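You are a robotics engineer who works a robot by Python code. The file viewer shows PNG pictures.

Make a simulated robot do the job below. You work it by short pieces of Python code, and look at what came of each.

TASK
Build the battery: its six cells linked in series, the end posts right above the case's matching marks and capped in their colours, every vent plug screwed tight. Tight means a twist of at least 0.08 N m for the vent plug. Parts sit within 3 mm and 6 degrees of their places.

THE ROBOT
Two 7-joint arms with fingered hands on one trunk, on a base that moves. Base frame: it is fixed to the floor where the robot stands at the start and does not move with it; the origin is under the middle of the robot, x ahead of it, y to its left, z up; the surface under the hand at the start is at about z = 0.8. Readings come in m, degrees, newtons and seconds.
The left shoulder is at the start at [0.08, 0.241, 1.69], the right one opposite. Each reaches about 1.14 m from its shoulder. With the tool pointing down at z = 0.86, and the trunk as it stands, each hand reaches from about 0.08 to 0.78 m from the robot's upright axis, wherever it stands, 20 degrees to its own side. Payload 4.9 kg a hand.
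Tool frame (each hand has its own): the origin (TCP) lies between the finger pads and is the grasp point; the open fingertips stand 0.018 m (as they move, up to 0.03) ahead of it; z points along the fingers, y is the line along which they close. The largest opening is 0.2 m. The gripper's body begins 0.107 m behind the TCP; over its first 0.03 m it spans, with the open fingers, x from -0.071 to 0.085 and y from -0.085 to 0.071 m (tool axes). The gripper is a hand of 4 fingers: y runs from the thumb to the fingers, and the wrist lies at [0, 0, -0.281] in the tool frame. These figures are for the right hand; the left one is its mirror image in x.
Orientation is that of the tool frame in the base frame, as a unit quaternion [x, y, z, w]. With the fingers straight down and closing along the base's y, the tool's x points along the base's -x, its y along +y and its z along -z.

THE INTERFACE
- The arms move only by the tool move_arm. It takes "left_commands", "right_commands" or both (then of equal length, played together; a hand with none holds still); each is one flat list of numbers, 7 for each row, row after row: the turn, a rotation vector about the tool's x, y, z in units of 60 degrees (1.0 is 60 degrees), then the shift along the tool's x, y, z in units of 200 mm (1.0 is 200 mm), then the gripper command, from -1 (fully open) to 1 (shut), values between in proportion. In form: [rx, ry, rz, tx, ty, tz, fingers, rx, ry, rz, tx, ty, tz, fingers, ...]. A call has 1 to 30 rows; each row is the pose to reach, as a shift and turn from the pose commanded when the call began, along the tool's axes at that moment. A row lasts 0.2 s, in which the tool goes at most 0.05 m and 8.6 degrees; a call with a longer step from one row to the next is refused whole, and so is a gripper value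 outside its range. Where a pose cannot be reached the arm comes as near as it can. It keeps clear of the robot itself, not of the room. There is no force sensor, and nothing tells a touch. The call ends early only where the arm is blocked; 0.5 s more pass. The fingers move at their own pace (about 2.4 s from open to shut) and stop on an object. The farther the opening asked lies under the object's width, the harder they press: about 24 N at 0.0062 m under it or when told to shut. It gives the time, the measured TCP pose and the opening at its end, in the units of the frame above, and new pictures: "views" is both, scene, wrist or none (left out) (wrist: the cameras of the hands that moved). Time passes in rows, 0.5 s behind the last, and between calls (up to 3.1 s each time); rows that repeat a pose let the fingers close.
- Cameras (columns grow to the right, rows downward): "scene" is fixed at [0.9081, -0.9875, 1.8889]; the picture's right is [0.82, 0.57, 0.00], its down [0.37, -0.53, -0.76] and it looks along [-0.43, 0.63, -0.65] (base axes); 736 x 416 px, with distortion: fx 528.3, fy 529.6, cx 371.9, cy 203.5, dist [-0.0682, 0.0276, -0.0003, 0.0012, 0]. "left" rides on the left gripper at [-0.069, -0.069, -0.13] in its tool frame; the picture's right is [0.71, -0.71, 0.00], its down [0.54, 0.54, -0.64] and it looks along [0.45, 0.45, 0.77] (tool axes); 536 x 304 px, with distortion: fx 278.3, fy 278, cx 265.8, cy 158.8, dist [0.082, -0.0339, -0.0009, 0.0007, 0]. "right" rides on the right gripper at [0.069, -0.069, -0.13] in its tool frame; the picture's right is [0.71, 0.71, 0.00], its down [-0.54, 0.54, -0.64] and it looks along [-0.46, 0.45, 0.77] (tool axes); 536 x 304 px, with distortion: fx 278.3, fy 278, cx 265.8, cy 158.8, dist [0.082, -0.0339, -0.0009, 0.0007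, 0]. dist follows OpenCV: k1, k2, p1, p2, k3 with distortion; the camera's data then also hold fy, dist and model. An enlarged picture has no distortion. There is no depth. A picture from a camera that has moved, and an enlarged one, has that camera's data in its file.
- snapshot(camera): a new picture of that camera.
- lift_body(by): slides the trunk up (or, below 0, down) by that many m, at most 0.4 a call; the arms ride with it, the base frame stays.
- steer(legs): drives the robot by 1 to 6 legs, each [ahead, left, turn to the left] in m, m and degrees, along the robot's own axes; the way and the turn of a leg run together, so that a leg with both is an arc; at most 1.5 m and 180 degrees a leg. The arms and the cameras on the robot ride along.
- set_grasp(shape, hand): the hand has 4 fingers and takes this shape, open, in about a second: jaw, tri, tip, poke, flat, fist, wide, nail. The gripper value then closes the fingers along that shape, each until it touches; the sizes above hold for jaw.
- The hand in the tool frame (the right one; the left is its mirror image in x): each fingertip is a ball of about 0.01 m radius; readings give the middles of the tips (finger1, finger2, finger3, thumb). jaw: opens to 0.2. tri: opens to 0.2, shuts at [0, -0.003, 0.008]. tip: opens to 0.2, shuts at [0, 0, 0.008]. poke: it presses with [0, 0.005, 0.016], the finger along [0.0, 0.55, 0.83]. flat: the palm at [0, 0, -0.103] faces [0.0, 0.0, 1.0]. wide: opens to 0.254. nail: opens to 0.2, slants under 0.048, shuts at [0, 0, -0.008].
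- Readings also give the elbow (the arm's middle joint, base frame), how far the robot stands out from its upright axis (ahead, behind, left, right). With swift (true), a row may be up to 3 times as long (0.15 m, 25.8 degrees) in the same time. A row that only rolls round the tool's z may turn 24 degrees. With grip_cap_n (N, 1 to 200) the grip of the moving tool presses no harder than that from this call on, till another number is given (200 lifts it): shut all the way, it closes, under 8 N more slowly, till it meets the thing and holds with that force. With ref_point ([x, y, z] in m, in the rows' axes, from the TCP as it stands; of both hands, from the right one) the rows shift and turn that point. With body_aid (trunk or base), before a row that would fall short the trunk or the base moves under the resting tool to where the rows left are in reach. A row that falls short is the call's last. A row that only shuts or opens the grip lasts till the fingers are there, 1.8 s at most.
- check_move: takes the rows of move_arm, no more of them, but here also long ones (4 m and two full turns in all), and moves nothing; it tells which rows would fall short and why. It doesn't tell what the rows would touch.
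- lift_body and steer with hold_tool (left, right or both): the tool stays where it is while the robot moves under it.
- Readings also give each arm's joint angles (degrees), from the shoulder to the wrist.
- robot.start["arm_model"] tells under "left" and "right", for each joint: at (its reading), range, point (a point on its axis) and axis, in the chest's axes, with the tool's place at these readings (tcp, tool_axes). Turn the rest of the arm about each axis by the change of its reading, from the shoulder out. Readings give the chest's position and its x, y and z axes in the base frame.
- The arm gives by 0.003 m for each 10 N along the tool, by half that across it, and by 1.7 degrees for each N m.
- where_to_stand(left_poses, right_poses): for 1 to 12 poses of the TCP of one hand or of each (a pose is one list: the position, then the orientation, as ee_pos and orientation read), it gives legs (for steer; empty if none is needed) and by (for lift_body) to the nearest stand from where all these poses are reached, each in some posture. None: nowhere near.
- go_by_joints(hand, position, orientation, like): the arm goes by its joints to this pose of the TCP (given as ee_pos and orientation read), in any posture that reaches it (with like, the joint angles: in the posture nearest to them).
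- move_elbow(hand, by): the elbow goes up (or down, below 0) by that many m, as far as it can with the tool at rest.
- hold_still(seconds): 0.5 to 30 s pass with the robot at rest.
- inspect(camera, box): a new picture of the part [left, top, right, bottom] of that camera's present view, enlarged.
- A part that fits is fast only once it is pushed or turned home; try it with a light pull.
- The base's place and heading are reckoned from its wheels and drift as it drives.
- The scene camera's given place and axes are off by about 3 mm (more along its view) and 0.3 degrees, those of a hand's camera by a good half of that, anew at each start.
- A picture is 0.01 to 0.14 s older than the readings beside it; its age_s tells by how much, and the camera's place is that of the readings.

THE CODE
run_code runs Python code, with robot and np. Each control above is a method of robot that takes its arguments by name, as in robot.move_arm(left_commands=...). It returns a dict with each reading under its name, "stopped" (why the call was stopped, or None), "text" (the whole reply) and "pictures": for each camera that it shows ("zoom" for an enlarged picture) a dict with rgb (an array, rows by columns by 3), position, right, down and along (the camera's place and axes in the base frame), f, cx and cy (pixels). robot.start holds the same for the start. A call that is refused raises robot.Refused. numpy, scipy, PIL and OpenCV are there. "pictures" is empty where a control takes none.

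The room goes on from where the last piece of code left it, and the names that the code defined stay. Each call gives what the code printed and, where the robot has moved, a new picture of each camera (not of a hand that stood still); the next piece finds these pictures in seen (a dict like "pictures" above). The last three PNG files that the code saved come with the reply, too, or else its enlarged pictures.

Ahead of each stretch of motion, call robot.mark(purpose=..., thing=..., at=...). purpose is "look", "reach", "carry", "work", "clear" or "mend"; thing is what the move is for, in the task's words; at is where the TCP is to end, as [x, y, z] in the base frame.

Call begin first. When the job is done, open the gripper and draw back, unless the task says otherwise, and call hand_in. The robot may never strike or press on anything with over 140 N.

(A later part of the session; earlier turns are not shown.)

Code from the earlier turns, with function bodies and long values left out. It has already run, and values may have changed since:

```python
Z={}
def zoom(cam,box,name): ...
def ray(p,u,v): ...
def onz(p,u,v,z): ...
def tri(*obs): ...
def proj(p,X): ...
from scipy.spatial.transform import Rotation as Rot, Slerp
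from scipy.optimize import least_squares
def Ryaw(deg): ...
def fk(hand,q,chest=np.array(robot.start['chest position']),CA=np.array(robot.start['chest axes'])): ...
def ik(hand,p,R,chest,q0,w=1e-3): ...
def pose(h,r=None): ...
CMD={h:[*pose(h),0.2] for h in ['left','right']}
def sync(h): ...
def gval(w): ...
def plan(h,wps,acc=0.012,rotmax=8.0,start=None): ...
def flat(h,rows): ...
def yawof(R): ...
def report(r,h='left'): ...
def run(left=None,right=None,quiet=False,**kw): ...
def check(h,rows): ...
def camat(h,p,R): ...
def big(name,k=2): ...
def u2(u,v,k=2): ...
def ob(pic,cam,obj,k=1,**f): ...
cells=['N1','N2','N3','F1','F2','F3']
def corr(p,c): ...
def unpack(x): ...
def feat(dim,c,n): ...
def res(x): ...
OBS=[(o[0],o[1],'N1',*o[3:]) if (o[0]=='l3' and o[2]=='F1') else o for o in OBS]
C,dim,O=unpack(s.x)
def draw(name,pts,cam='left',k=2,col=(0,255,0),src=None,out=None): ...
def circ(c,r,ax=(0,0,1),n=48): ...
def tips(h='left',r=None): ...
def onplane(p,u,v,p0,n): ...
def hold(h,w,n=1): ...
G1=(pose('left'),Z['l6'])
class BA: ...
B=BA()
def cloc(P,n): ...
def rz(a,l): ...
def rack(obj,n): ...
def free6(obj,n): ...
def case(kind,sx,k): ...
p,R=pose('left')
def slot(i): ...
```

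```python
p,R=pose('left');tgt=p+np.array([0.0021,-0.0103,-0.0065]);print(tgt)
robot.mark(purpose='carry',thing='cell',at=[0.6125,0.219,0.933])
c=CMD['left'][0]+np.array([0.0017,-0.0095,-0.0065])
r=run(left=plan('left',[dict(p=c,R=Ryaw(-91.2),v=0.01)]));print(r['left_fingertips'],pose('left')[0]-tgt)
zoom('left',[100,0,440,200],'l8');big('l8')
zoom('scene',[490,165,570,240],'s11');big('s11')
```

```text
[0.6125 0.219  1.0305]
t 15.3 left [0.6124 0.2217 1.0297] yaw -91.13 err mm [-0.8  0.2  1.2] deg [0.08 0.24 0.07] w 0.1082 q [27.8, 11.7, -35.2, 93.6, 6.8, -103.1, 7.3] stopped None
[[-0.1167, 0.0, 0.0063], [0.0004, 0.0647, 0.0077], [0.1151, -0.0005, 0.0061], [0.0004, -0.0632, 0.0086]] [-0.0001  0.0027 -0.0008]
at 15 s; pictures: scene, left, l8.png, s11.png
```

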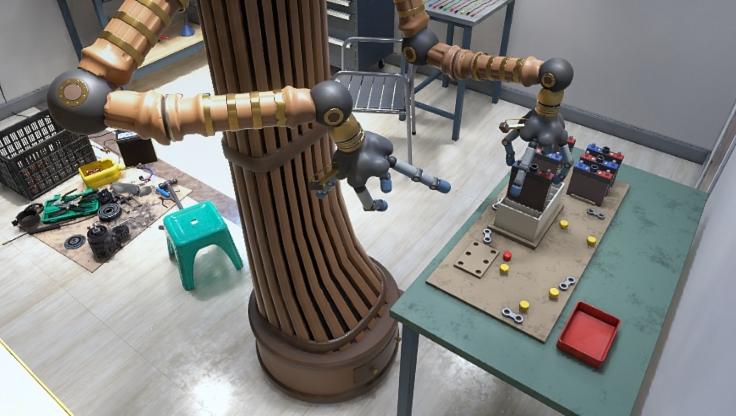

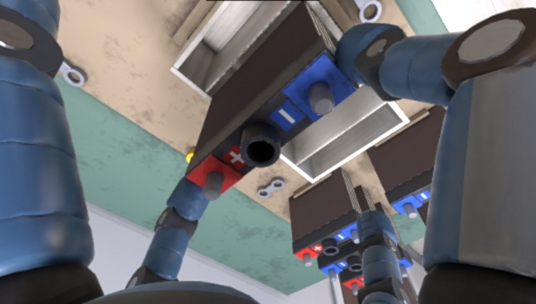

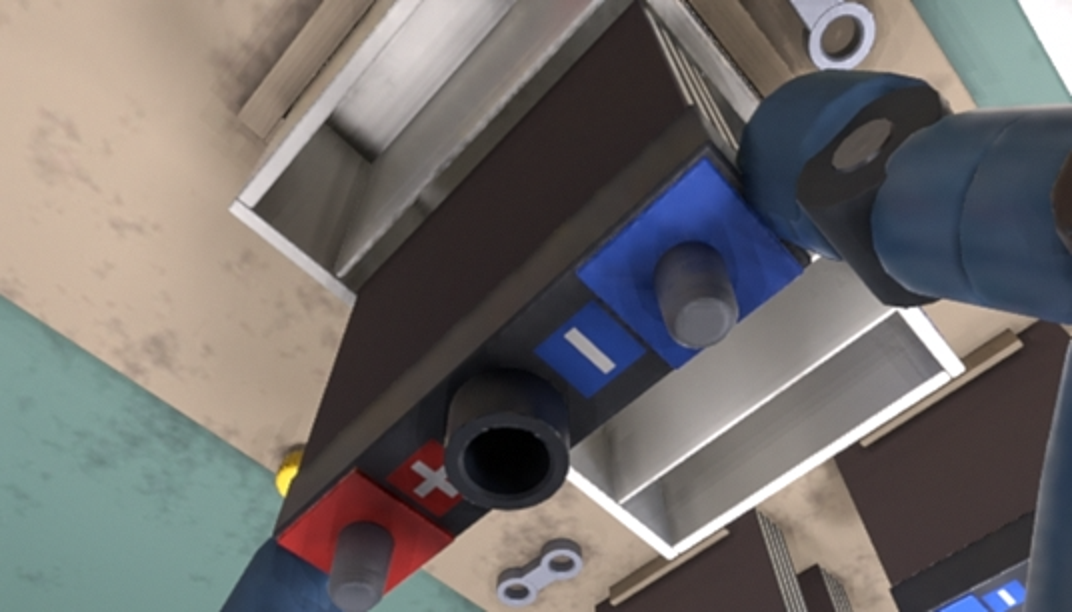

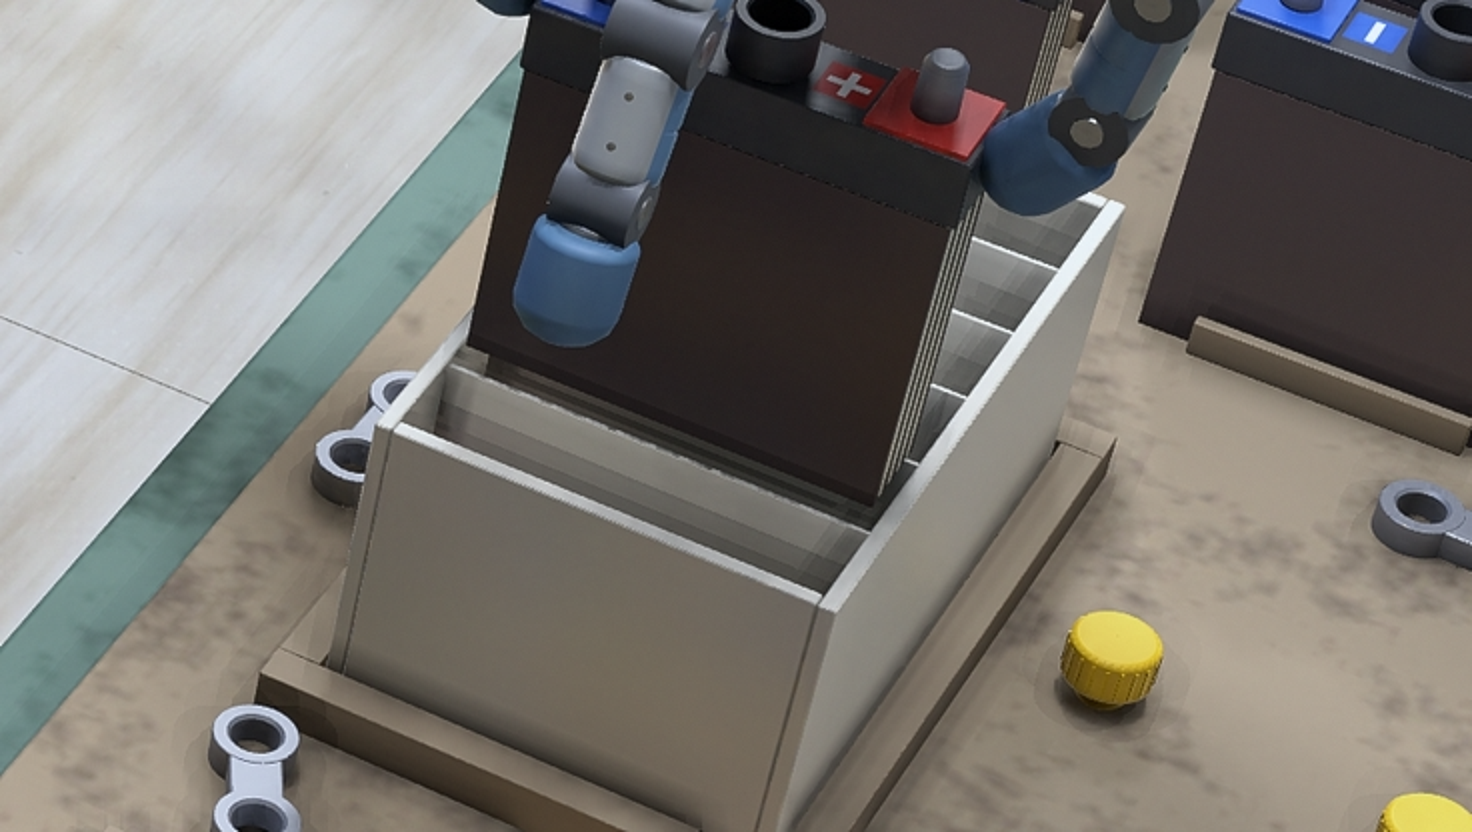

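```python
def incase(X):
    c=B.P['case'];return rz(-c[2],np.array(X)-[c[0],c[1],c[3]])
for pic,cam,L in [('s11','scene',[(468,344),(876,498)]),('l8','left',[(357,290),(640,0)])]:
    for u,v in L: print(pic,incase(onz(B.cam(pic,cam),*u2(u,v),0.9154)))
for u,v in [(229,209),(672,560),(964,371)]: print('corner',incase(onz(B.cam('l8','left'),*u2(u,v),B.P['case'][3])))
print('want y',-1.5*.033-.0126)
```

```text
s11 [-0.0563 -0.0593  0.0017]
s11 [ 0.0544 -0.056   0.0017]
l8 [ 0.0561 -0.0603  0.0017]
l8 [-0.0569 -0.0598  0.0017]
corner [ 0.0627 -0.1024  0.    ]
corner [0.0623 0.1023 0.    ]
corner [-0.0624  0.1019  0.    ]
want y -0.0621
at 15 s; pictures: none, as the robot has not moved
```

```python
c=CMD['left'][0].copy()
rows=plan('left',[dict(p=c+[0.0005,-0.0015,-0.002],v=0.004,b=0.001),dict(p=c+[0.0005,-0.0018,-0.012],v=0.008,b=0),dict(p=c+[0.0005,-0.0018,-0.085],v=0.025,b=0),dict(p=c+[0.0005,-0.0018,-0.0975],v=0.006)])
print(len(rows))
r=run(left=rows);print(r['left_fingertips'])
zoom('left',[100,0,440,240],'l9');big('l9')
zoom('scene',[490,155,570,230],'s12');big('s12')
```

```text
9
t 17.4 left [0.612  0.22   0.9328] yaw -91.13 err mm [-1.7  0.3  1.8] deg [ 0.16 -0.    0.07] w 0.1082 q [28.4, 11.8, -37.7, 80.4, 7.1, -89.7, 7.5] stopped None
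[[-0.1167, 0.0, 0.0063], [0.0004, 0.0647, 0.0077], [0.1151, -0.0005, 0.0061], [0.0004, -0.0632, 0.0086]]
at 17 s; pictures: scene, left, l9.png, s12.png
```

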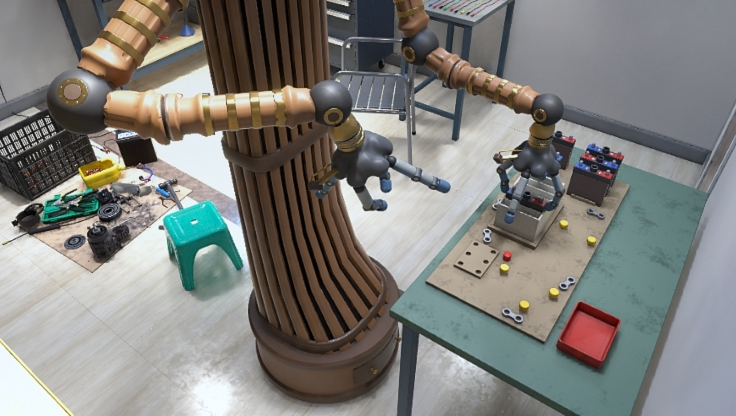

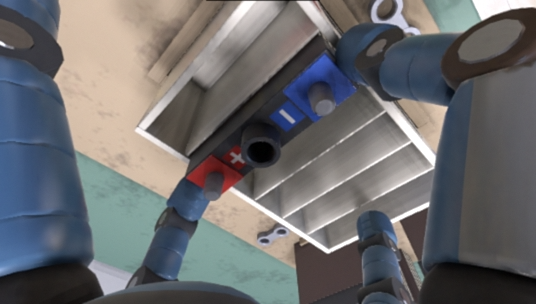

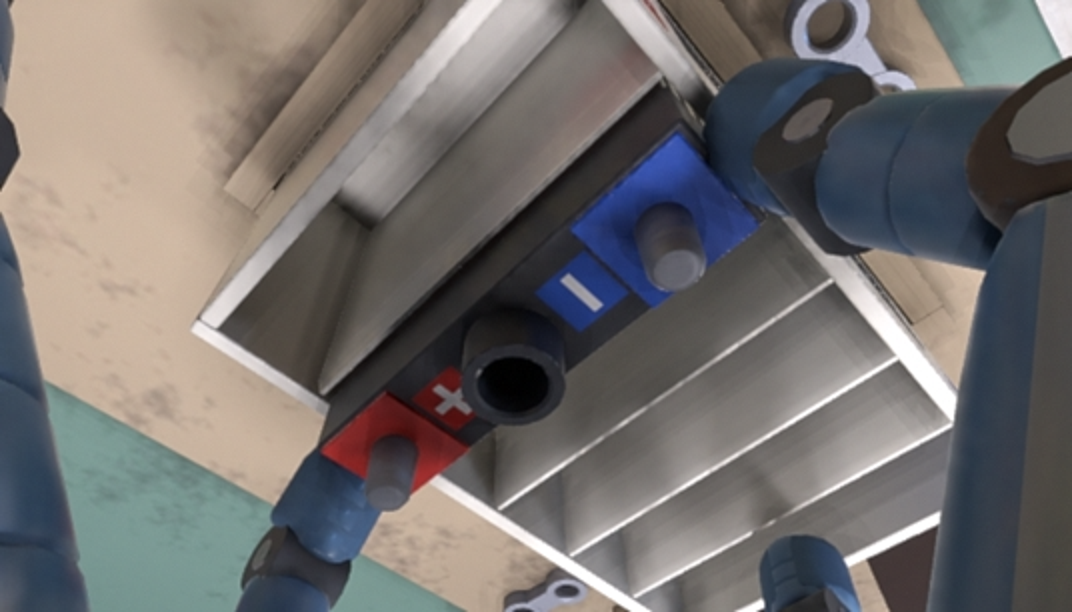

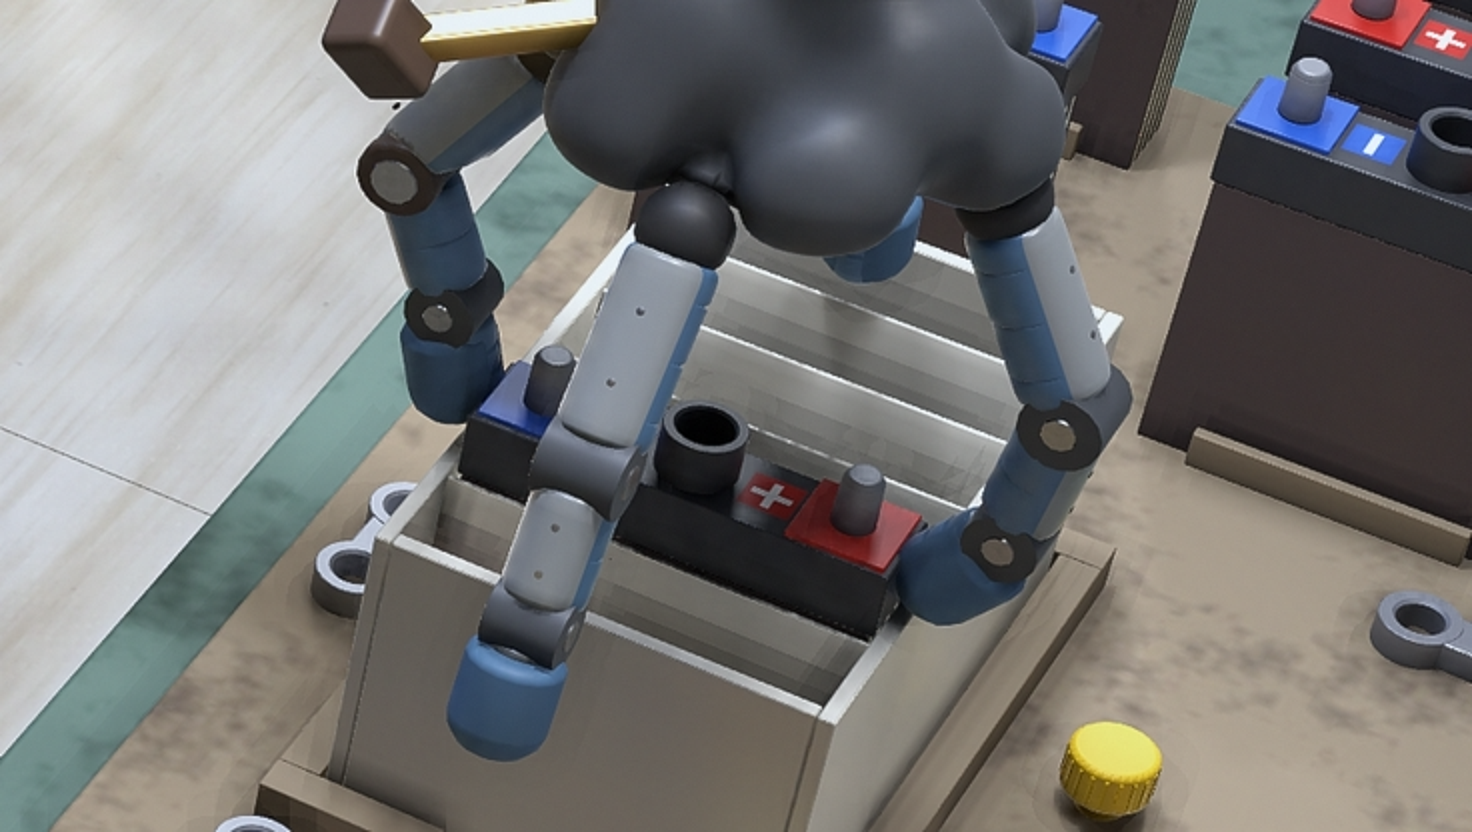

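```python
for n,(u,v) in dict(blue=(692,244),neck=(511,368),red=(371,489),minus=(585,265)).items(): B.add('l6','left',rack('N2',n),u,v,2,tag='N2'+n)
for kind,sx,kk,u,v in [('o',1,-1,191,331),('i',1,-1,218,329),('p',1,-2,320,391),('p',-1,-2,661,78),('p',1,0,500,507),('p',-1,0,834,280),('p',1,1,571,554),('p',-1,1,898,358),('p',1,2,636,595),('p',-1,2,950,426),('f',1,-2,372,229)]:
    B.add('l9','left',case(kind,sx,kk),u,v,2,sig=1.0,tag=f'case{kind}{sx}{kk}')
B.par('H2',[.6125,.22,.93,0,0,-.02])
for pic,cam,n,u,v in [('l9','left','blue',678,270),('l9','left','neck',514,385),('l9','left','red',386,496),('l9','left','minus',582,291),('s12','scene','blue',556,355),('s12','scene','red',864,474),('s12','scene','neck',706,427),('s12','scene','plus',771,496)]:
    B.add(pic,cam,free6('H2',n),u,v,2,tag='H2'+n)
B.solve();B.show('left','scene','cdim','ztop','case','kdim','H1','H2','N1','N2','N3')
p,R=pose('left');print(p,'held centre in tool',R.inv().apply(B.P['H2'][:3]-p),incase(B.P['H2'][:3]))
print('at grasp',G1[0][1].inv().apply(np.r_[B.P['N2'][:2],B.P['ztop']]-G1[0][0]))
pr_,Rr=pose('right',r if 'right_ee_pos' in r else None);cr=B.cam('r7','right')
for nm,(u,v) in dict(f2dip=(757,375),f2pip=(855,567),thdip=(470,152),thpip=(268,133)).items():
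    print(nm,Rr.inv().apply(onplane(cr,*u2(u,v),pr_+Rr.apply([.011,0,0]),Rr.apply([1,0,0]))-pr_))
cs=B.cam('s12','scene')
print('plug dia',np.linalg.norm(onz(cs,*u2(1061,770),.828)-onz(cs,*u2(1162,770),.828)))
cl=B.cam('c3','left')
print('ring',np.linalg.norm(onz(cl,*u2(868,62),.823)-onz(cl,*u2(1058,30),.823)),np.linalg.norm(onz(cl,*u2(905,55),.823)-onz(cl,*u2(1028,38),.823)))
```

```text
rms 1.2120279618680145 bad [('s1', 'caseo-11', np.float64(4.0))]
left [ 0.001   0.0021  0.0026 -0.0023  0.0015  0.0023] +- [0.0006 0.0011 0.0013 0.0015 0.0016 0.0015]
scene [ 0.0006  0.002   0.0015  0.0029 -0.0019  0.0011] +- [0.002  0.0021 0.0031 0.0012 0.0012 0.0014]
cdim [0.042  0.017  0.0125 0.0205 0.0557 0.0125 0.1114] +- [0.0001 0.0002 0.0002 0.0001 0.0002 0.0003 0.0005]
ztop [0.9259] +- [0.0017]
case [ 0.6142  0.2693 -0.0227  0.9134] +- [0.0005 0.0006 0.0017 0.0017]
kdim [0.0623 0.1015 0.0575 0.0969 0.0331 0.0018 0.0946] +- [0.0002 0.0003 0.0002 0.0003 0.0001 0.0004 0.0009]
H1 [ 0.6109  0.229   1.0337  0.0082 -0.0006 -0.0255] +- [0.0005 0.0007 0.0017 0.0031 0.002  0.0032]
H2 [ 0.613   0.219   0.9322 -0.0208  0.0001 -0.0224] +- [0.0005 0.0007 0.0017 0.0249 0.0097 0.0086]
N1 [0.5738 0.471  3.1167] +- [0.0005 0.0004 0.0037]
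N2 [ 0.5751  0.533  -0.0274] +- [0.0005 0.0005 0.0032]
N3 [ 0.5764  0.5948 -0.0234] +- [0.0005 0.0006 0.0037]
[0.612  0.22   0.9328] held centre in tool [-0.001   0.001   0.0006] [-0.0001 -0.0504  0.0188]
at grasp [-0.001  -0.0008  0.0007]
f2dip [ 0.011   0.0367 -0.0134]
f2pip [ 0.011   0.0555 -0.0486]
thdip [ 0.011  -0.0372 -0.0173]
thpip [ 0.011  -0.0632 -0.0462]
plug dia 0.02717543618742194
ring 0.02273208248879773 0.014748049273010868
at 17 s; pictures: none, as the robot has not moved
```

```python
for k in B.P:
    if k.startswith('n_'): print(k,B.P[k])
robot.mark(purpose='work',thing='cell',at=[0.6125,0.2195,0.930])
c=CMD['left'][0].copy()
r=run(left=plan('left',[dict(p=c+[0.0,0,-0.0045],v=0.003)]));print(r['left_fingertips'])
zoom('scene',[490,155,570,230],'s13');big('s13')
zoom('left',[100,0,440,240],'l10');big('l10')
```

```text
n_left[0.5071 0.4616 1.2694] [-0.0002 -0.0001 -0.0009  0.0006 -0.0009  0.0002]
n_left[0.5828 0.3939 1.2264] [ 0.0001  0.0002 -0.0002 -0.0004  0.0004 -0.0005]
n_left[0.5038 0.4662 1.0956] [ 0.0005 -0.0004  0.0001  0.0006  0.0003  0.0001]
n_left[0.5024 0.4668 1.0569] [-0.0003  0.0003  0.0007 -0.0006 -0.0002 -0.0001]
n_left[0.5387 0.1634 1.166 ] [-0.0001 -0.0005  0.0001  0.0008  0.0002  0.0006]
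n_right[ 0.3605 -0.3689  1.2407] [ 0.0001  0.0001  0.     -0.0007  0.0008  0.0001]
n_right[ 0.5182 -0.0969  1.3097] [-0.0001 -0.0001  0.      0.0002 -0.0006  0.0001]
n_left[0.541  0.1517 1.063 ] [ 0.0001  0.0007  0.0001 -0.0016  0.0005 -0.0001]
t 18.2 left [0.6145 0.2204 0.9328] yaw -91.21 err mm [0.8 0.7 6.3] deg [ 0.16  0.16 -0.01] w 0.1083 q [28.2, 12.1, -37.6, 79.9, 7.3, -89.5, 7.5] stopped None
[[-0.1167, 0.0, 0.0063], [0.0004, 0.0647, 0.0077], [0.1151, -0.0005, 0.0061], [0.0004, -0.0632, 0.0086]]
at 18 s; pictures: scene, s13.png, l10.png
```

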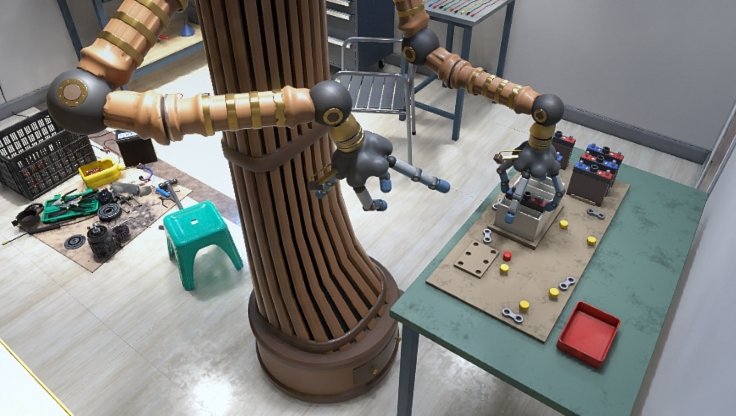

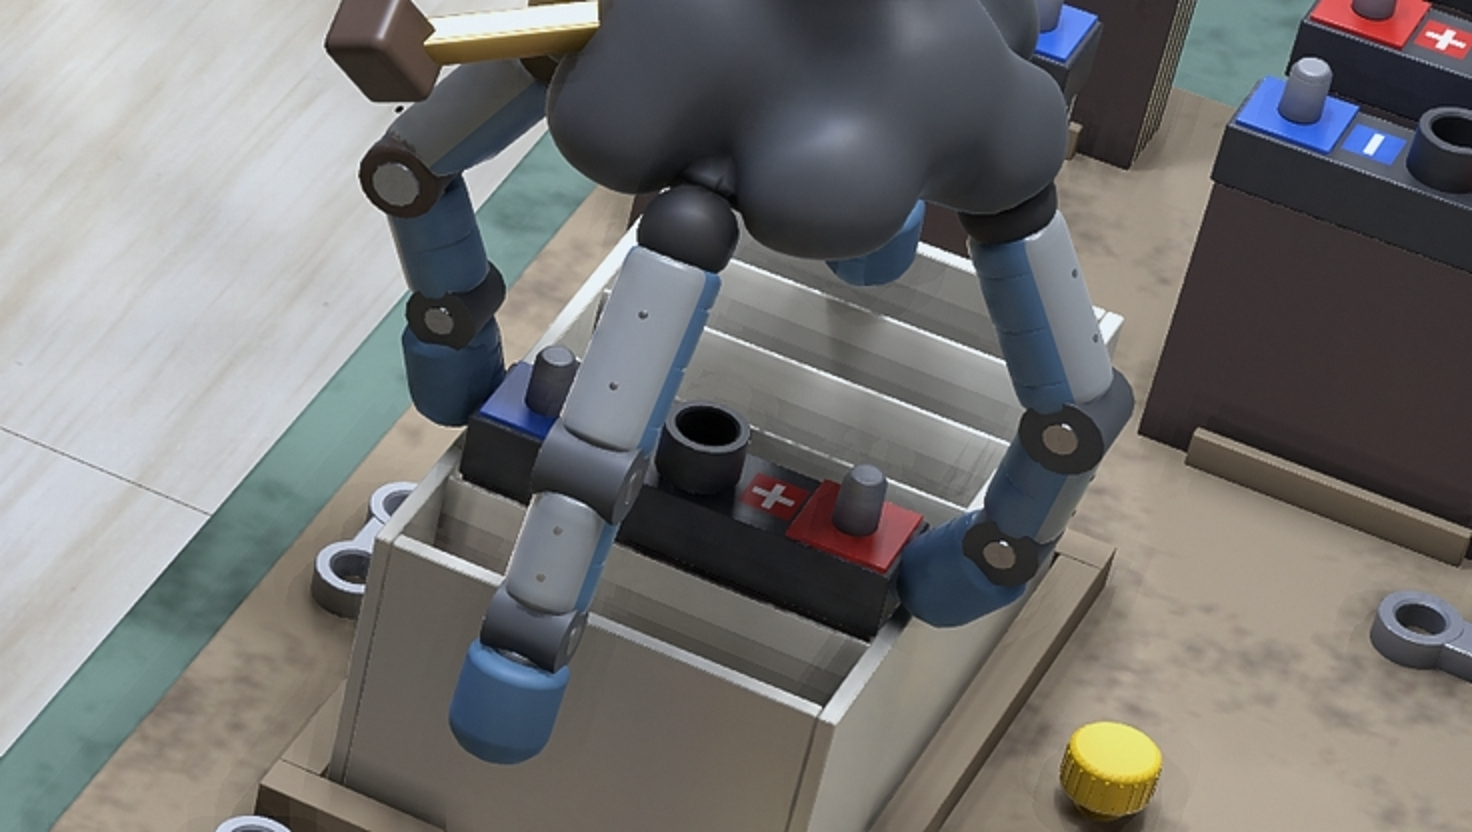

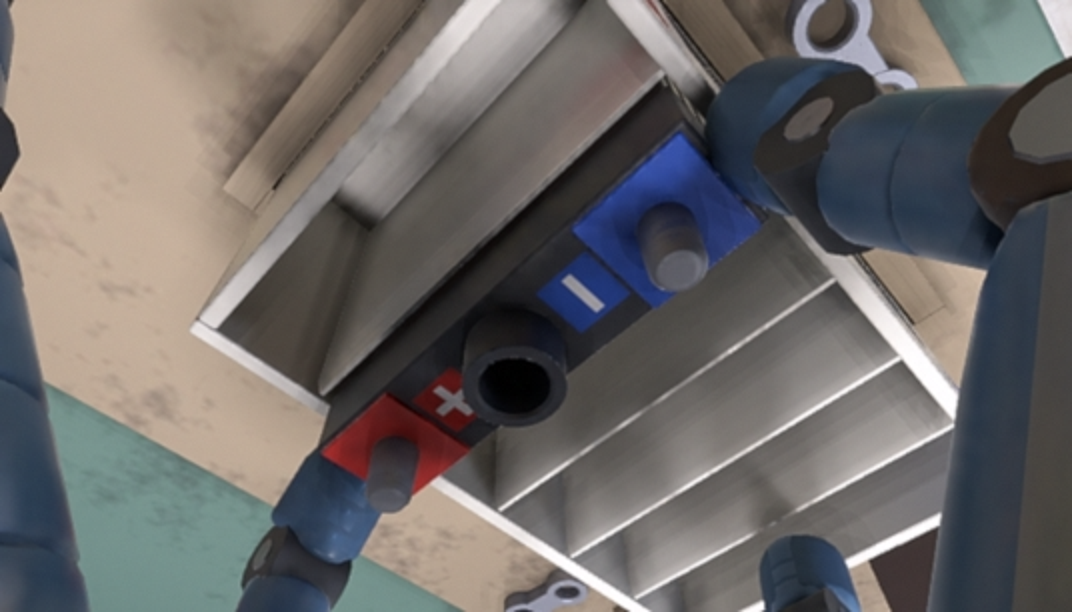

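```python
CMD['left'][0]=CMD['left'][0]+np.array([-0.0006,-0.0001,0.0013])
for k in list(B.prior):
    if k.startswith('n_'): B.prior[k]=(np.zeros(6),np.array([.0008]*3+[.0018]*3))
def _key(s,pic,cam):
    if cam=='scene': return None
    k='n_'+cam+str(np.round(pic['position'],4))
    if k not in s.P: s.par(k,np.zeros(6),[.0008]*3+[.0018]*3)
    return k
BA.key=_key
B.solve();B.show('left','cdim','ztop','case','kdim','H2',*cells)
def Rc(yaw,tilt,flip=False):
    return Rot.from_euler('z',yaw,degrees=True)*Rot.from_euler('x',tilt,degrees=True)*Ryaw(90 if flip else -90)
def tcp(G,R): return np.array(G,float)-R.apply([0,0,.008])
R3=Rc(-1.35,-18);G=np.r_[B.P['N3'][:2],B.P['ztop'][0]-.006];T=tcp(G,R3);print(T)
c=CMD['left'][0].copy()
rows=plan('left',[dict(p=c+[0,0,.005],w=.126,v=.006,b=0),dict(p=[c[0],c[1],1.0],v=.035,b=.025),dict(p=[T[0],T[1],1.0],R=R3,b=.03),dict(p=T+[0,0,.035],v=.02)])
print(len(rows));check('left',rows)
robot.mark(purpose='reach',thing='cell',at=T.tolist())
r=run(left=rows);print(r['left_fingertips'])
zoom('left',[120,20,420,240],'l11');big('l11')
zoom('scene',[490,110,610,230],'s14');big('s14')
```

```text
rms 1.1826552647217223 bad [('s1', 'caseo-11', np.float64(4.0))]
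left [ 0.0008  0.0016  0.0022 -0.0034  0.0023  0.0024] +- [0.0008 0.0012 0.0013 0.0017 0.0019 0.0017]
cdim [0.042  0.017  0.0125 0.0205 0.0557 0.0123 0.1115] +- [0.0001 0.0002 0.0002 0.0001 0.0002 0.0004 0.0005]
ztop [0.926] +- [0.0017]
case [ 0.6139  0.2692 -0.0229  0.9134] +- [0.0007 0.0008 0.0019 0.0017]
kdim [0.0623 0.1015 0.0575 0.0969 0.0331 0.0017 0.0944] +- [0.0002 0.0003 0.0002 0.0003 0.0001 0.0004 0.0009]
H2 [ 0.6127  0.2188  0.9322 -0.0205  0.0005 -0.022 ] +- [0.0008 0.0009 0.0017 0.0249 0.0098 0.0088]
N1 [0.5735 0.4707 3.1174] +- [0.0007 0.0007 0.004 ]
N2 [ 0.5748  0.5328 -0.0272] +- [0.0008 0.0008 0.0034]
N3 [ 0.5761  0.5946 -0.023 ] +- [0.0008 0.0009 0.0038]
F1 [ 0.7331  0.4667 -0.0204] +- [0.0008 0.0009 0.0055]
F2 [0.7346 0.5286 3.1139] +- [0.0009 0.0009 0.0064]
F3 [ 0.7357  0.5907 -0.0186] +- [0.0009 0.001  0.0072]
[0.5762 0.5971 0.9276]
17
every row is in reach
left fingertips at the last pose, as now bent (base frame): [[0.573, 0.484, 0.993], [0.641, 0.593, 0.955], [0.579, 0.704, 0.921], [0.513, 0.596, 0.955]]
t 22.5 left [0.577  0.5971 0.9614] yaw -91.21 err mm [ 0.8 -0.  -1.2] deg [ 0.02 -0.11  0.14] w 0.1255 q [51.8, 30.9, -19.4, 53.0, 24.3, -93.4, -38.1] stopped None
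[[-0.1464, -0.0001, -0.0128], [0.0005, 0.0723, 0.0072], [0.146, -0.0004, -0.0133], [-0.0002, -0.0729, 0.0083]]
at 23 s; pictures: scene, left, l11.png, s14.png
```

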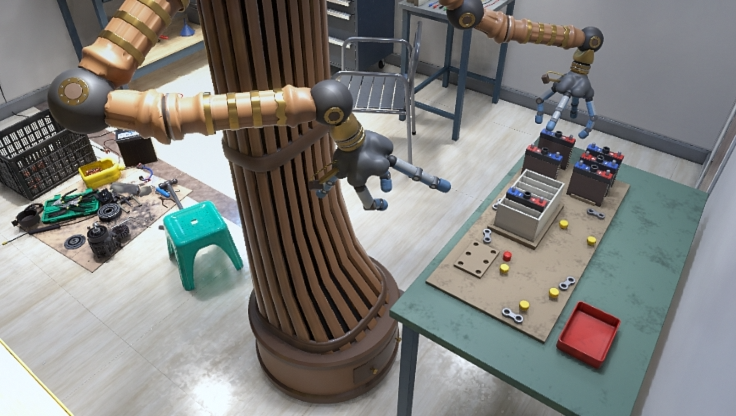

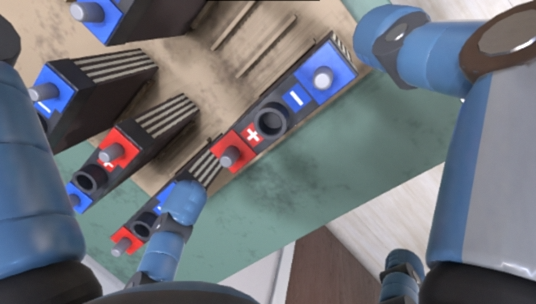

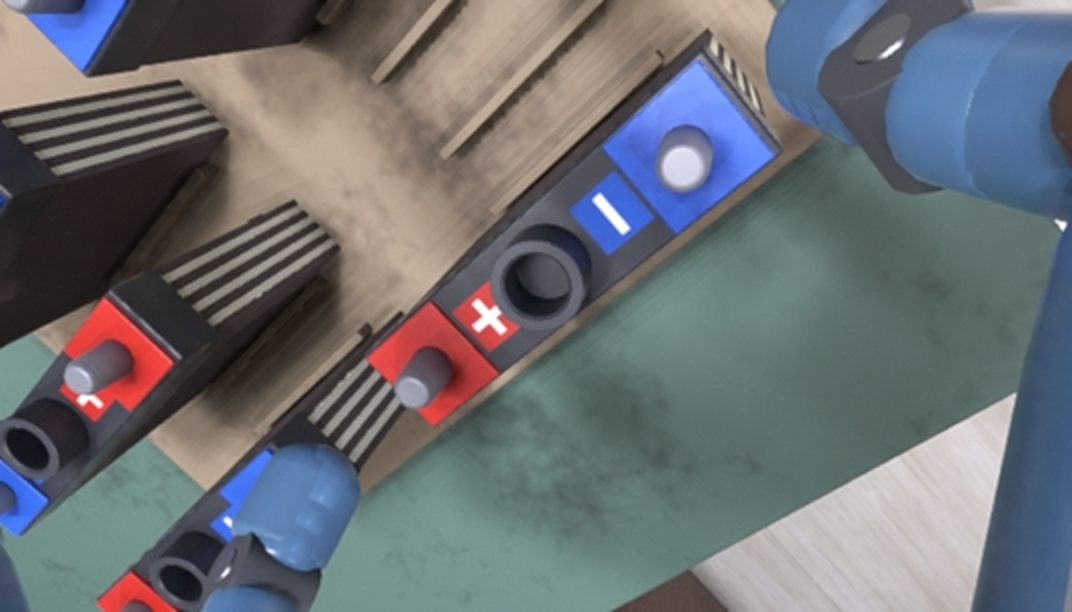

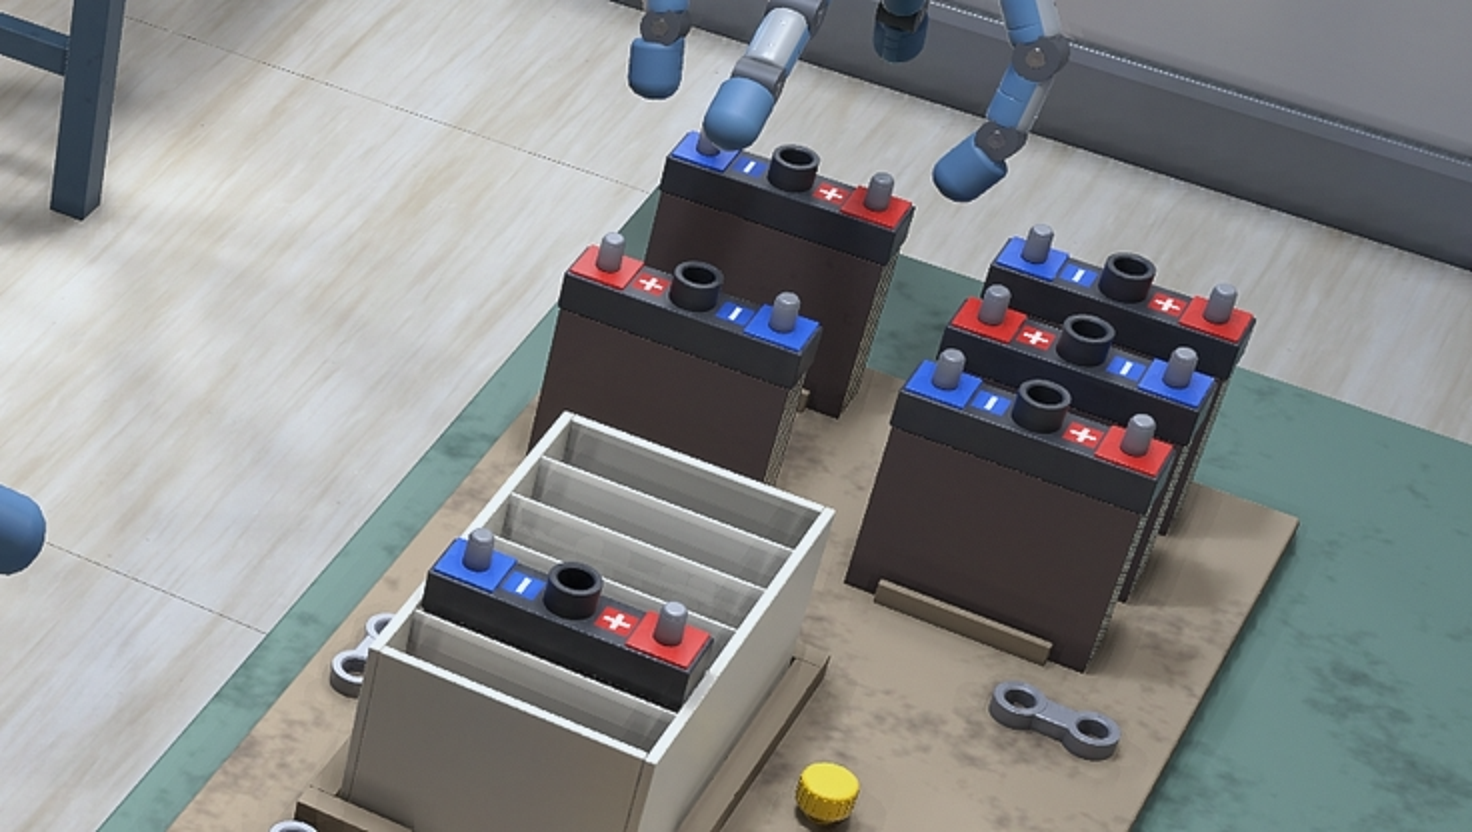

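```python
for n,(u,v) in dict(blue=(683,167),neck=(538,284),red=(411,393),minus=(612,213),plus=(488,316)).items(): B.add('l11','left',rack('N3',n),u,v,2,tag='N3'+n)
B.add('l11','left',rack('F2','red'),80,377,2);B.add('l11','left',rack('F2','neck'),26,446,2);B.add('l11','left',rack('F2',(1,1)),295,200,2);B.add('l11','left',rack('F2',(1,-1)),342,245,2);B.add('l11','left',rack('F1',(-1,-1)),180,81,2);B.add('l11','left',rack('F1',(-1,1)),229,130,2)
B.solve();B.show('left','N3','ztop','case')
G=np.r_[B.P['N3'][:2],B.P['ztop'][0]-.006];T=tcp(G,R3)
rows=plan('left',[dict(p=T,v=.014)]);rows+=[(T,R3,0.10)]*2
r=run(left=rows,grip_cap_n=15);print(r['left_fingertips'])
zoom('left',[120,20,420,240],'l12');big('l12')
```

```text
rms 1.1833870345721622 bad [('s1', 'caseo-11', np.float64(4.0))]
left [ 0.0011  0.002   0.0022 -0.0023  0.0012  0.0022] +- [0.0008 0.0011 0.0012 0.0015 0.0017 0.0017]
N3 [ 0.5763  0.5945 -0.0242] +- [0.0008 0.0008 0.0035]
ztop [0.9263] +- [0.0015]
case [ 0.614   0.2692 -0.0231  0.9136] +- [0.0007 0.0008 0.0019 0.0015]
t 24.8 left [0.5775 0.5961 0.9275] yaw -91.21 err mm [ 1.2 -0.8 -0.4] deg [ 0.02 -0.11  0.14] w 0.1091 q [50.4, 32.6, -19.0, 45.0, 24.7, -87.5, -40.0] stopped None
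[[-0.1279, -0.0006, 0.0003], [-0.0002, 0.0642, 0.0084], [0.1286, 0.0003, -0.0008], [0.0003, -0.0643, 0.0079]]
at 25 s; pictures: scene, left, l12.png
```

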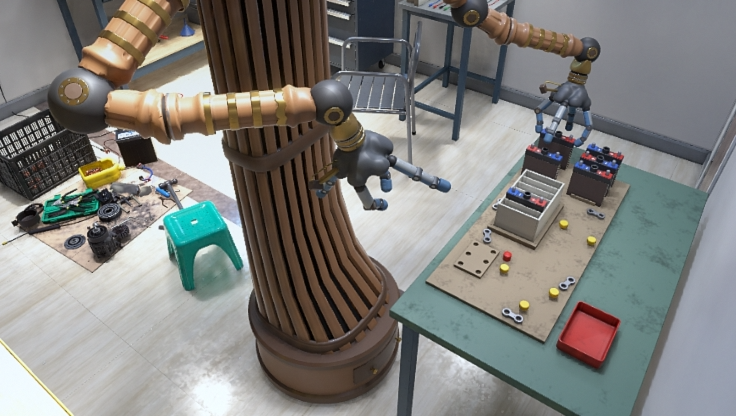

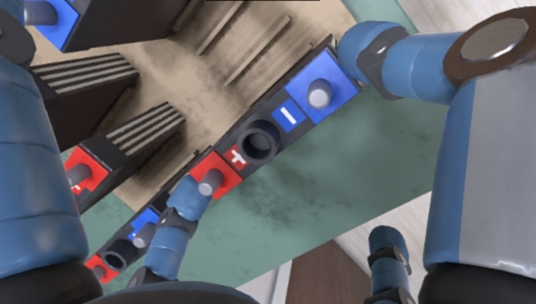

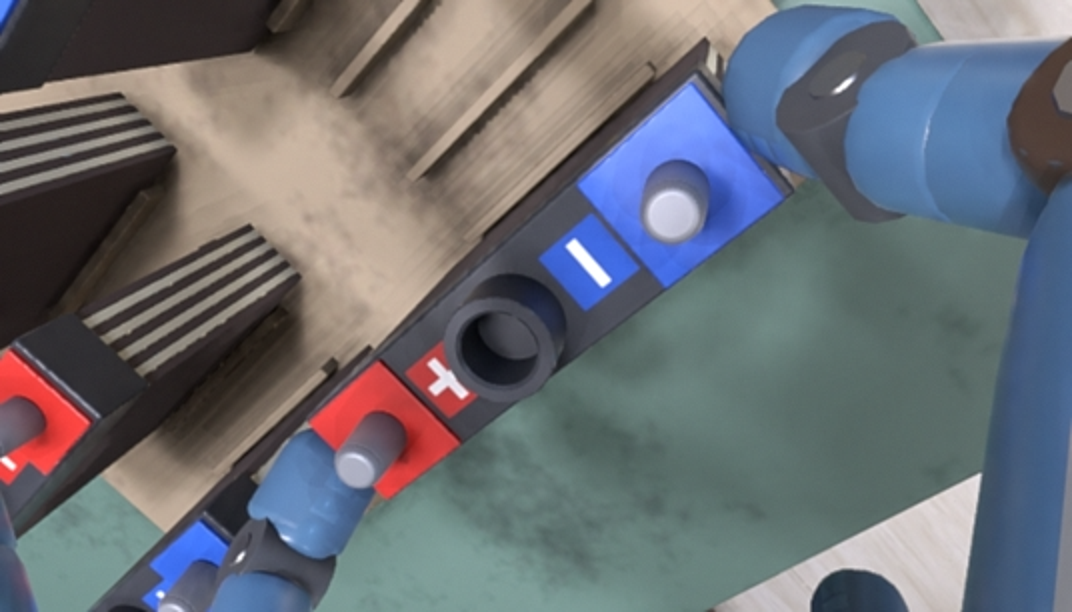

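```python
def carry_cell(G0,i,R,lift=1.062,vlift=.035):
    s=slot(i);Gh=np.array([s[0],s[1],1.024]);R0=CMD['left'][1]
    return plan('left',[dict(p=tcp(G0+[0,0,.02],R0),v=.014,b=0),dict(p=tcp([G0[0],G0[1],lift],R0),v=vlift,b=.012),dict(p=tcp([s[0],s[1],lift],R),R=R,b=.012),dict(p=tcp(Gh,R),v=.015)])
rows=carry_cell(G,4,R3);print(len(rows));check('left',rows)
robot.mark(purpose='carry',thing='cell',at=tcp([*slot(4)[:2],.926],R3).tolist())
r=run(left=rows);print(r['left_fingertips'])
zoom('left',[100,0,440,200],'l13');big('l13')
zoom('scene',[490,155,570,230],'s15');big('s15')
```

```text
17
every row is in reach
left fingertips at the last pose, as now bent (base frame): [[0.611, 0.166, 1.071], [0.679, 0.284, 1.024], [0.617, 0.41, 0.993], [0.55, 0.287, 1.024]]
t 29.3 left [0.6135 0.2867 1.0305] yaw -91.37 err mm [-0.9 -1.5 -1.1] deg [ 0.18 -0.14 -0.02] w 0.1095 q [35.5, 13.2, -26.1, 89.0, 24.1, -103.1, -6.3] stopped None
[[-0.1168, 0.0002, 0.0063], [-0.0001, 0.0642, 0.0076], [0.1152, 0.0005, 0.0063], [0.0003, -0.0643, 0.0079]]
at 29 s; pictures: scene, left, l13.png, s15.png
```

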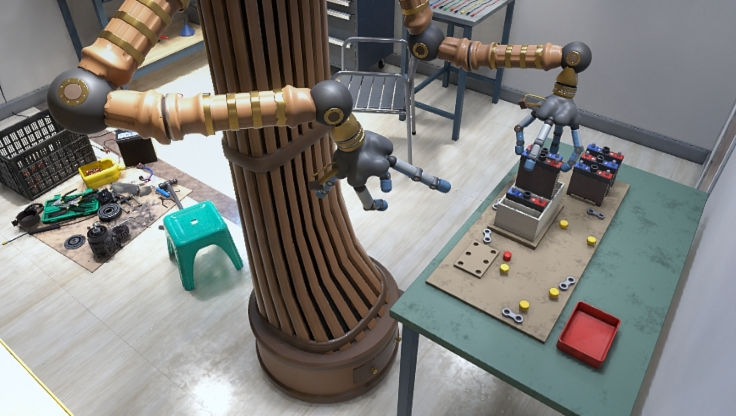

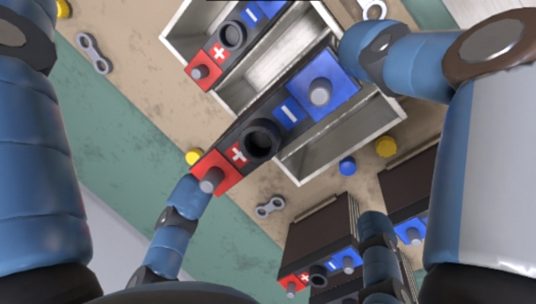

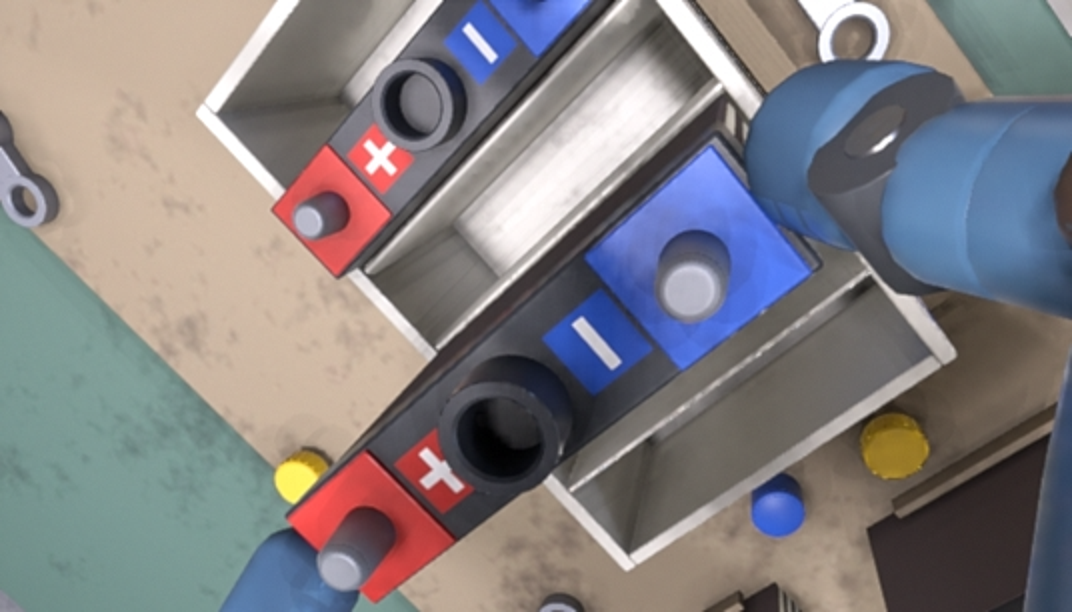

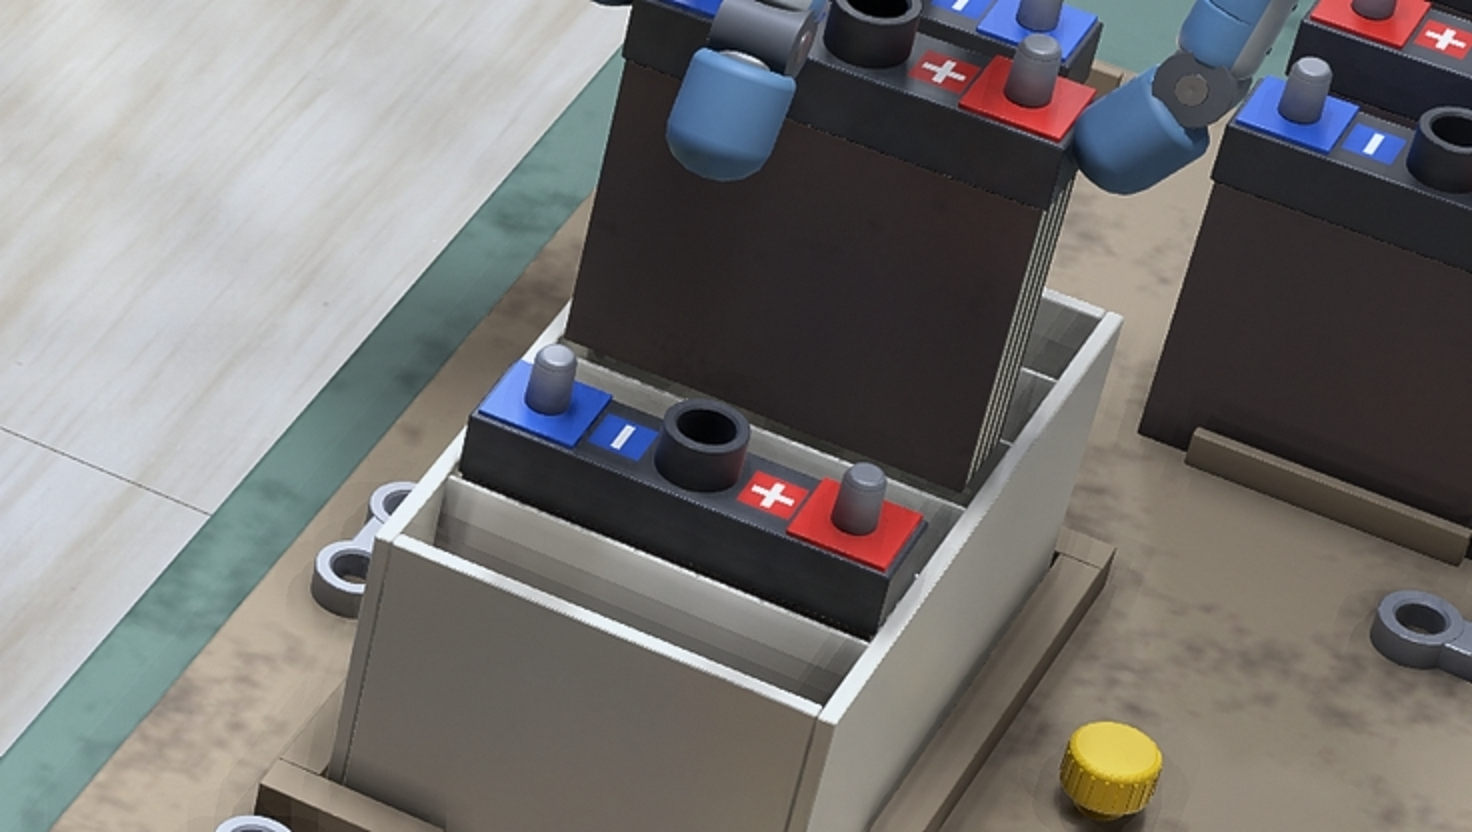

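```python
def addcase(pic,cam,L,k=2):
    for kind,sx,kk,u,v in L: B.add(pic,cam,case(kind,sx,kk),u,v,k,sig=1.0,tag=f'case{kind}{sx}{kk}')
def addcell(obj,pic,cam,d,k=2):
    for n,(u,v) in d.items(): B.add(pic,cam,free6(obj,n),u,v,k,tag=obj+str(n))
def cellrep(obj,i):
    top=incase(B.P[obj][:3]);bot=incase((free6(obj,(1,1))(B.P)+free6(obj,(-1,-1))(B.P))/2);o=np.array([0,(i-3.5)*B.P['kdim'][4],0])
    print(obj,'top',((top-o)*1000).round(1),'bottom',((bot-o)*1000).round(1),'tilt',np.degrees(B.P[obj][3:5]).round(2),'yaw',round(((np.degrees(B.P[obj][5]-B.P['case'][2])+90)%180-90),2))
addcase('l13','left',[('o',1,-1,195,114),('o',1,1,627,571),('o',-1,1,957,355),('p',1,-1,366,271),('p',1,0,437,347),('p',-1,0,720,86),('p',1,2,571,488)])
B.par('C2',[.613,.2195,.932,0,0,-.02],[1,1,1,.01,.003,1])
addcell('C2','l13','left',dict(red=(309,222),neck=(413,104),plus=(380,157),minus=(480,41)))
addcell('C2','s15','scene',dict(blue=(557,353),red=(866,473),neck=(707,425),plus=(772,494),minus=(623,437)))
B.par('H3',[.614,.286,1.03,0,0,-.02])
addcell('H3','l13','left',dict(blue=(690,291),neck=(499,437),red=(339,570),minus=(597,342)))
addcell('H3','s15','scene',{'red':(1041,45),'plus':(943,71),(-1,-1):(565,339),(1,-1):(968,486)})
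B.solve();cellrep('H3',4);cellrep('C2',2);B.show('left','case')
c=B.cam('l13','left');print('blue cap',onz(c,*u2(777,513),.835),'plug F',onz(c,*u2(894,450),.835))
```

```text
rms 1.1599919878860552 bad [('s1', 'caseo-11', np.float64(4.2))]
H3 top [ -0.8  -1.  113.5] bottom [ 0.1 -1.7  2.1] tilt [-0.38 -0.46] yaw -0.33
C2 top [-0.   0.1 18.8] bottom [ -0.1  -0.3 -92.6] tilt [-0.22  0.04] yaw 0.46
left [ 0.0012  0.0022  0.0019 -0.0027  0.0013  0.0022] +- [0.0007 0.0011 0.0011 0.0014 0.0016 0.0016]
case [ 0.6139  0.269  -0.0226  0.9143] +- [0.0007 0.0008 0.0018 0.0014]
blue cap [0.6483 0.4178 0.835 ] plug F [0.5954 0.4228 0.835 ]
at 29 s; pictures: none, as the robot has not moved
```

```python
def insert_cell(dx,dy,drop):
    c=CMD['left'][0].copy();d=rz(B.P['case'][2],[dx,dy,0])
    rows=plan('left',[dict(p=c+d+[0,0,-.001],v=0.004,b=0.0005),dict(p=c+d+[0,0,-0.012],v=0.008,b=0),dict(p=c+d+[0,0,-drop+.012],v=0.025,b=0),dict(p=c+d+[0,0,-drop-.002],v=0.005)])
    r=run(left=rows);return r
def fetch_cell(n,R,hgt=1.0,via=None):
    G=np.r_[B.P[n][:2],B.P['ztop'][0]-.006];T=tcp(G,R);c=CMD['left'][0].copy()
    rows=plan('left',[dict(p=c+[0,0,.004],w=.126,v=.006,b=0),dict(p=[c[0],c[1],hgt],v=.035,b=.02),dict(p=[T[0],T[1],hgt],R=R,b=.025),dict(p=T+[0,0,.03],v=.03,b=0),dict(p=T,v=.012)])
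    rows+=[(T,R,0.10)]*2
    return G,T,rows
r=insert_cell(0.0003,0.0013,0.0947)
ez=pose('left')[0][2]-CMD['left'][0][2]
zoom('scene',[490,155,570,230],'s16')
assert ez<0.0045
R1=Rc(-1.4,-18);G,T,rows=fetch_cell('N1',R1);print(len(rows));check('left',rows)
robot.mark(purpose='reach',thing='cell',at=T.tolist())
r=run(left=rows);print(r['left_fingertips'])
zoom('left',[120,20,420,240],'l14');big('l14')
```

```text
t 31.4 left [0.6148 0.2894 0.9359] yaw -91.20 err mm [ 0.1 -0.1  1. ] deg [-0.06 -0.19  0.15] w 0.1095 q [34.1, 13.6, -25.6, 75.2, 23.6, -90.6, -10.9] stopped None
16
every row is in reach
left fingertips at the last pose, as now bent (base frame): [[0.571, 0.361, 0.958], [0.638, 0.469, 0.92], [0.576, 0.58, 0.887], [0.51, 0.472, 0.92]]
t 35.8 left [0.5733 0.4744 0.9296] yaw -91.27 err mm [-0.3  1.2  1.3] deg [ 0.   -0.28  0.13] w 0.1095 q [47.1, 19.1, -20.4, 66.3, 22.4, -92.9, -30.0] stopped None
[[-0.1282, -0.0007, 0.0009], [-0.0004, 0.0656, 0.008], [0.1282, -0.0002, -0.0003], [-0.0004, -0.0635, 0.0079]]
at 36 s; pictures: scene, left, s16.png, l14.png
```

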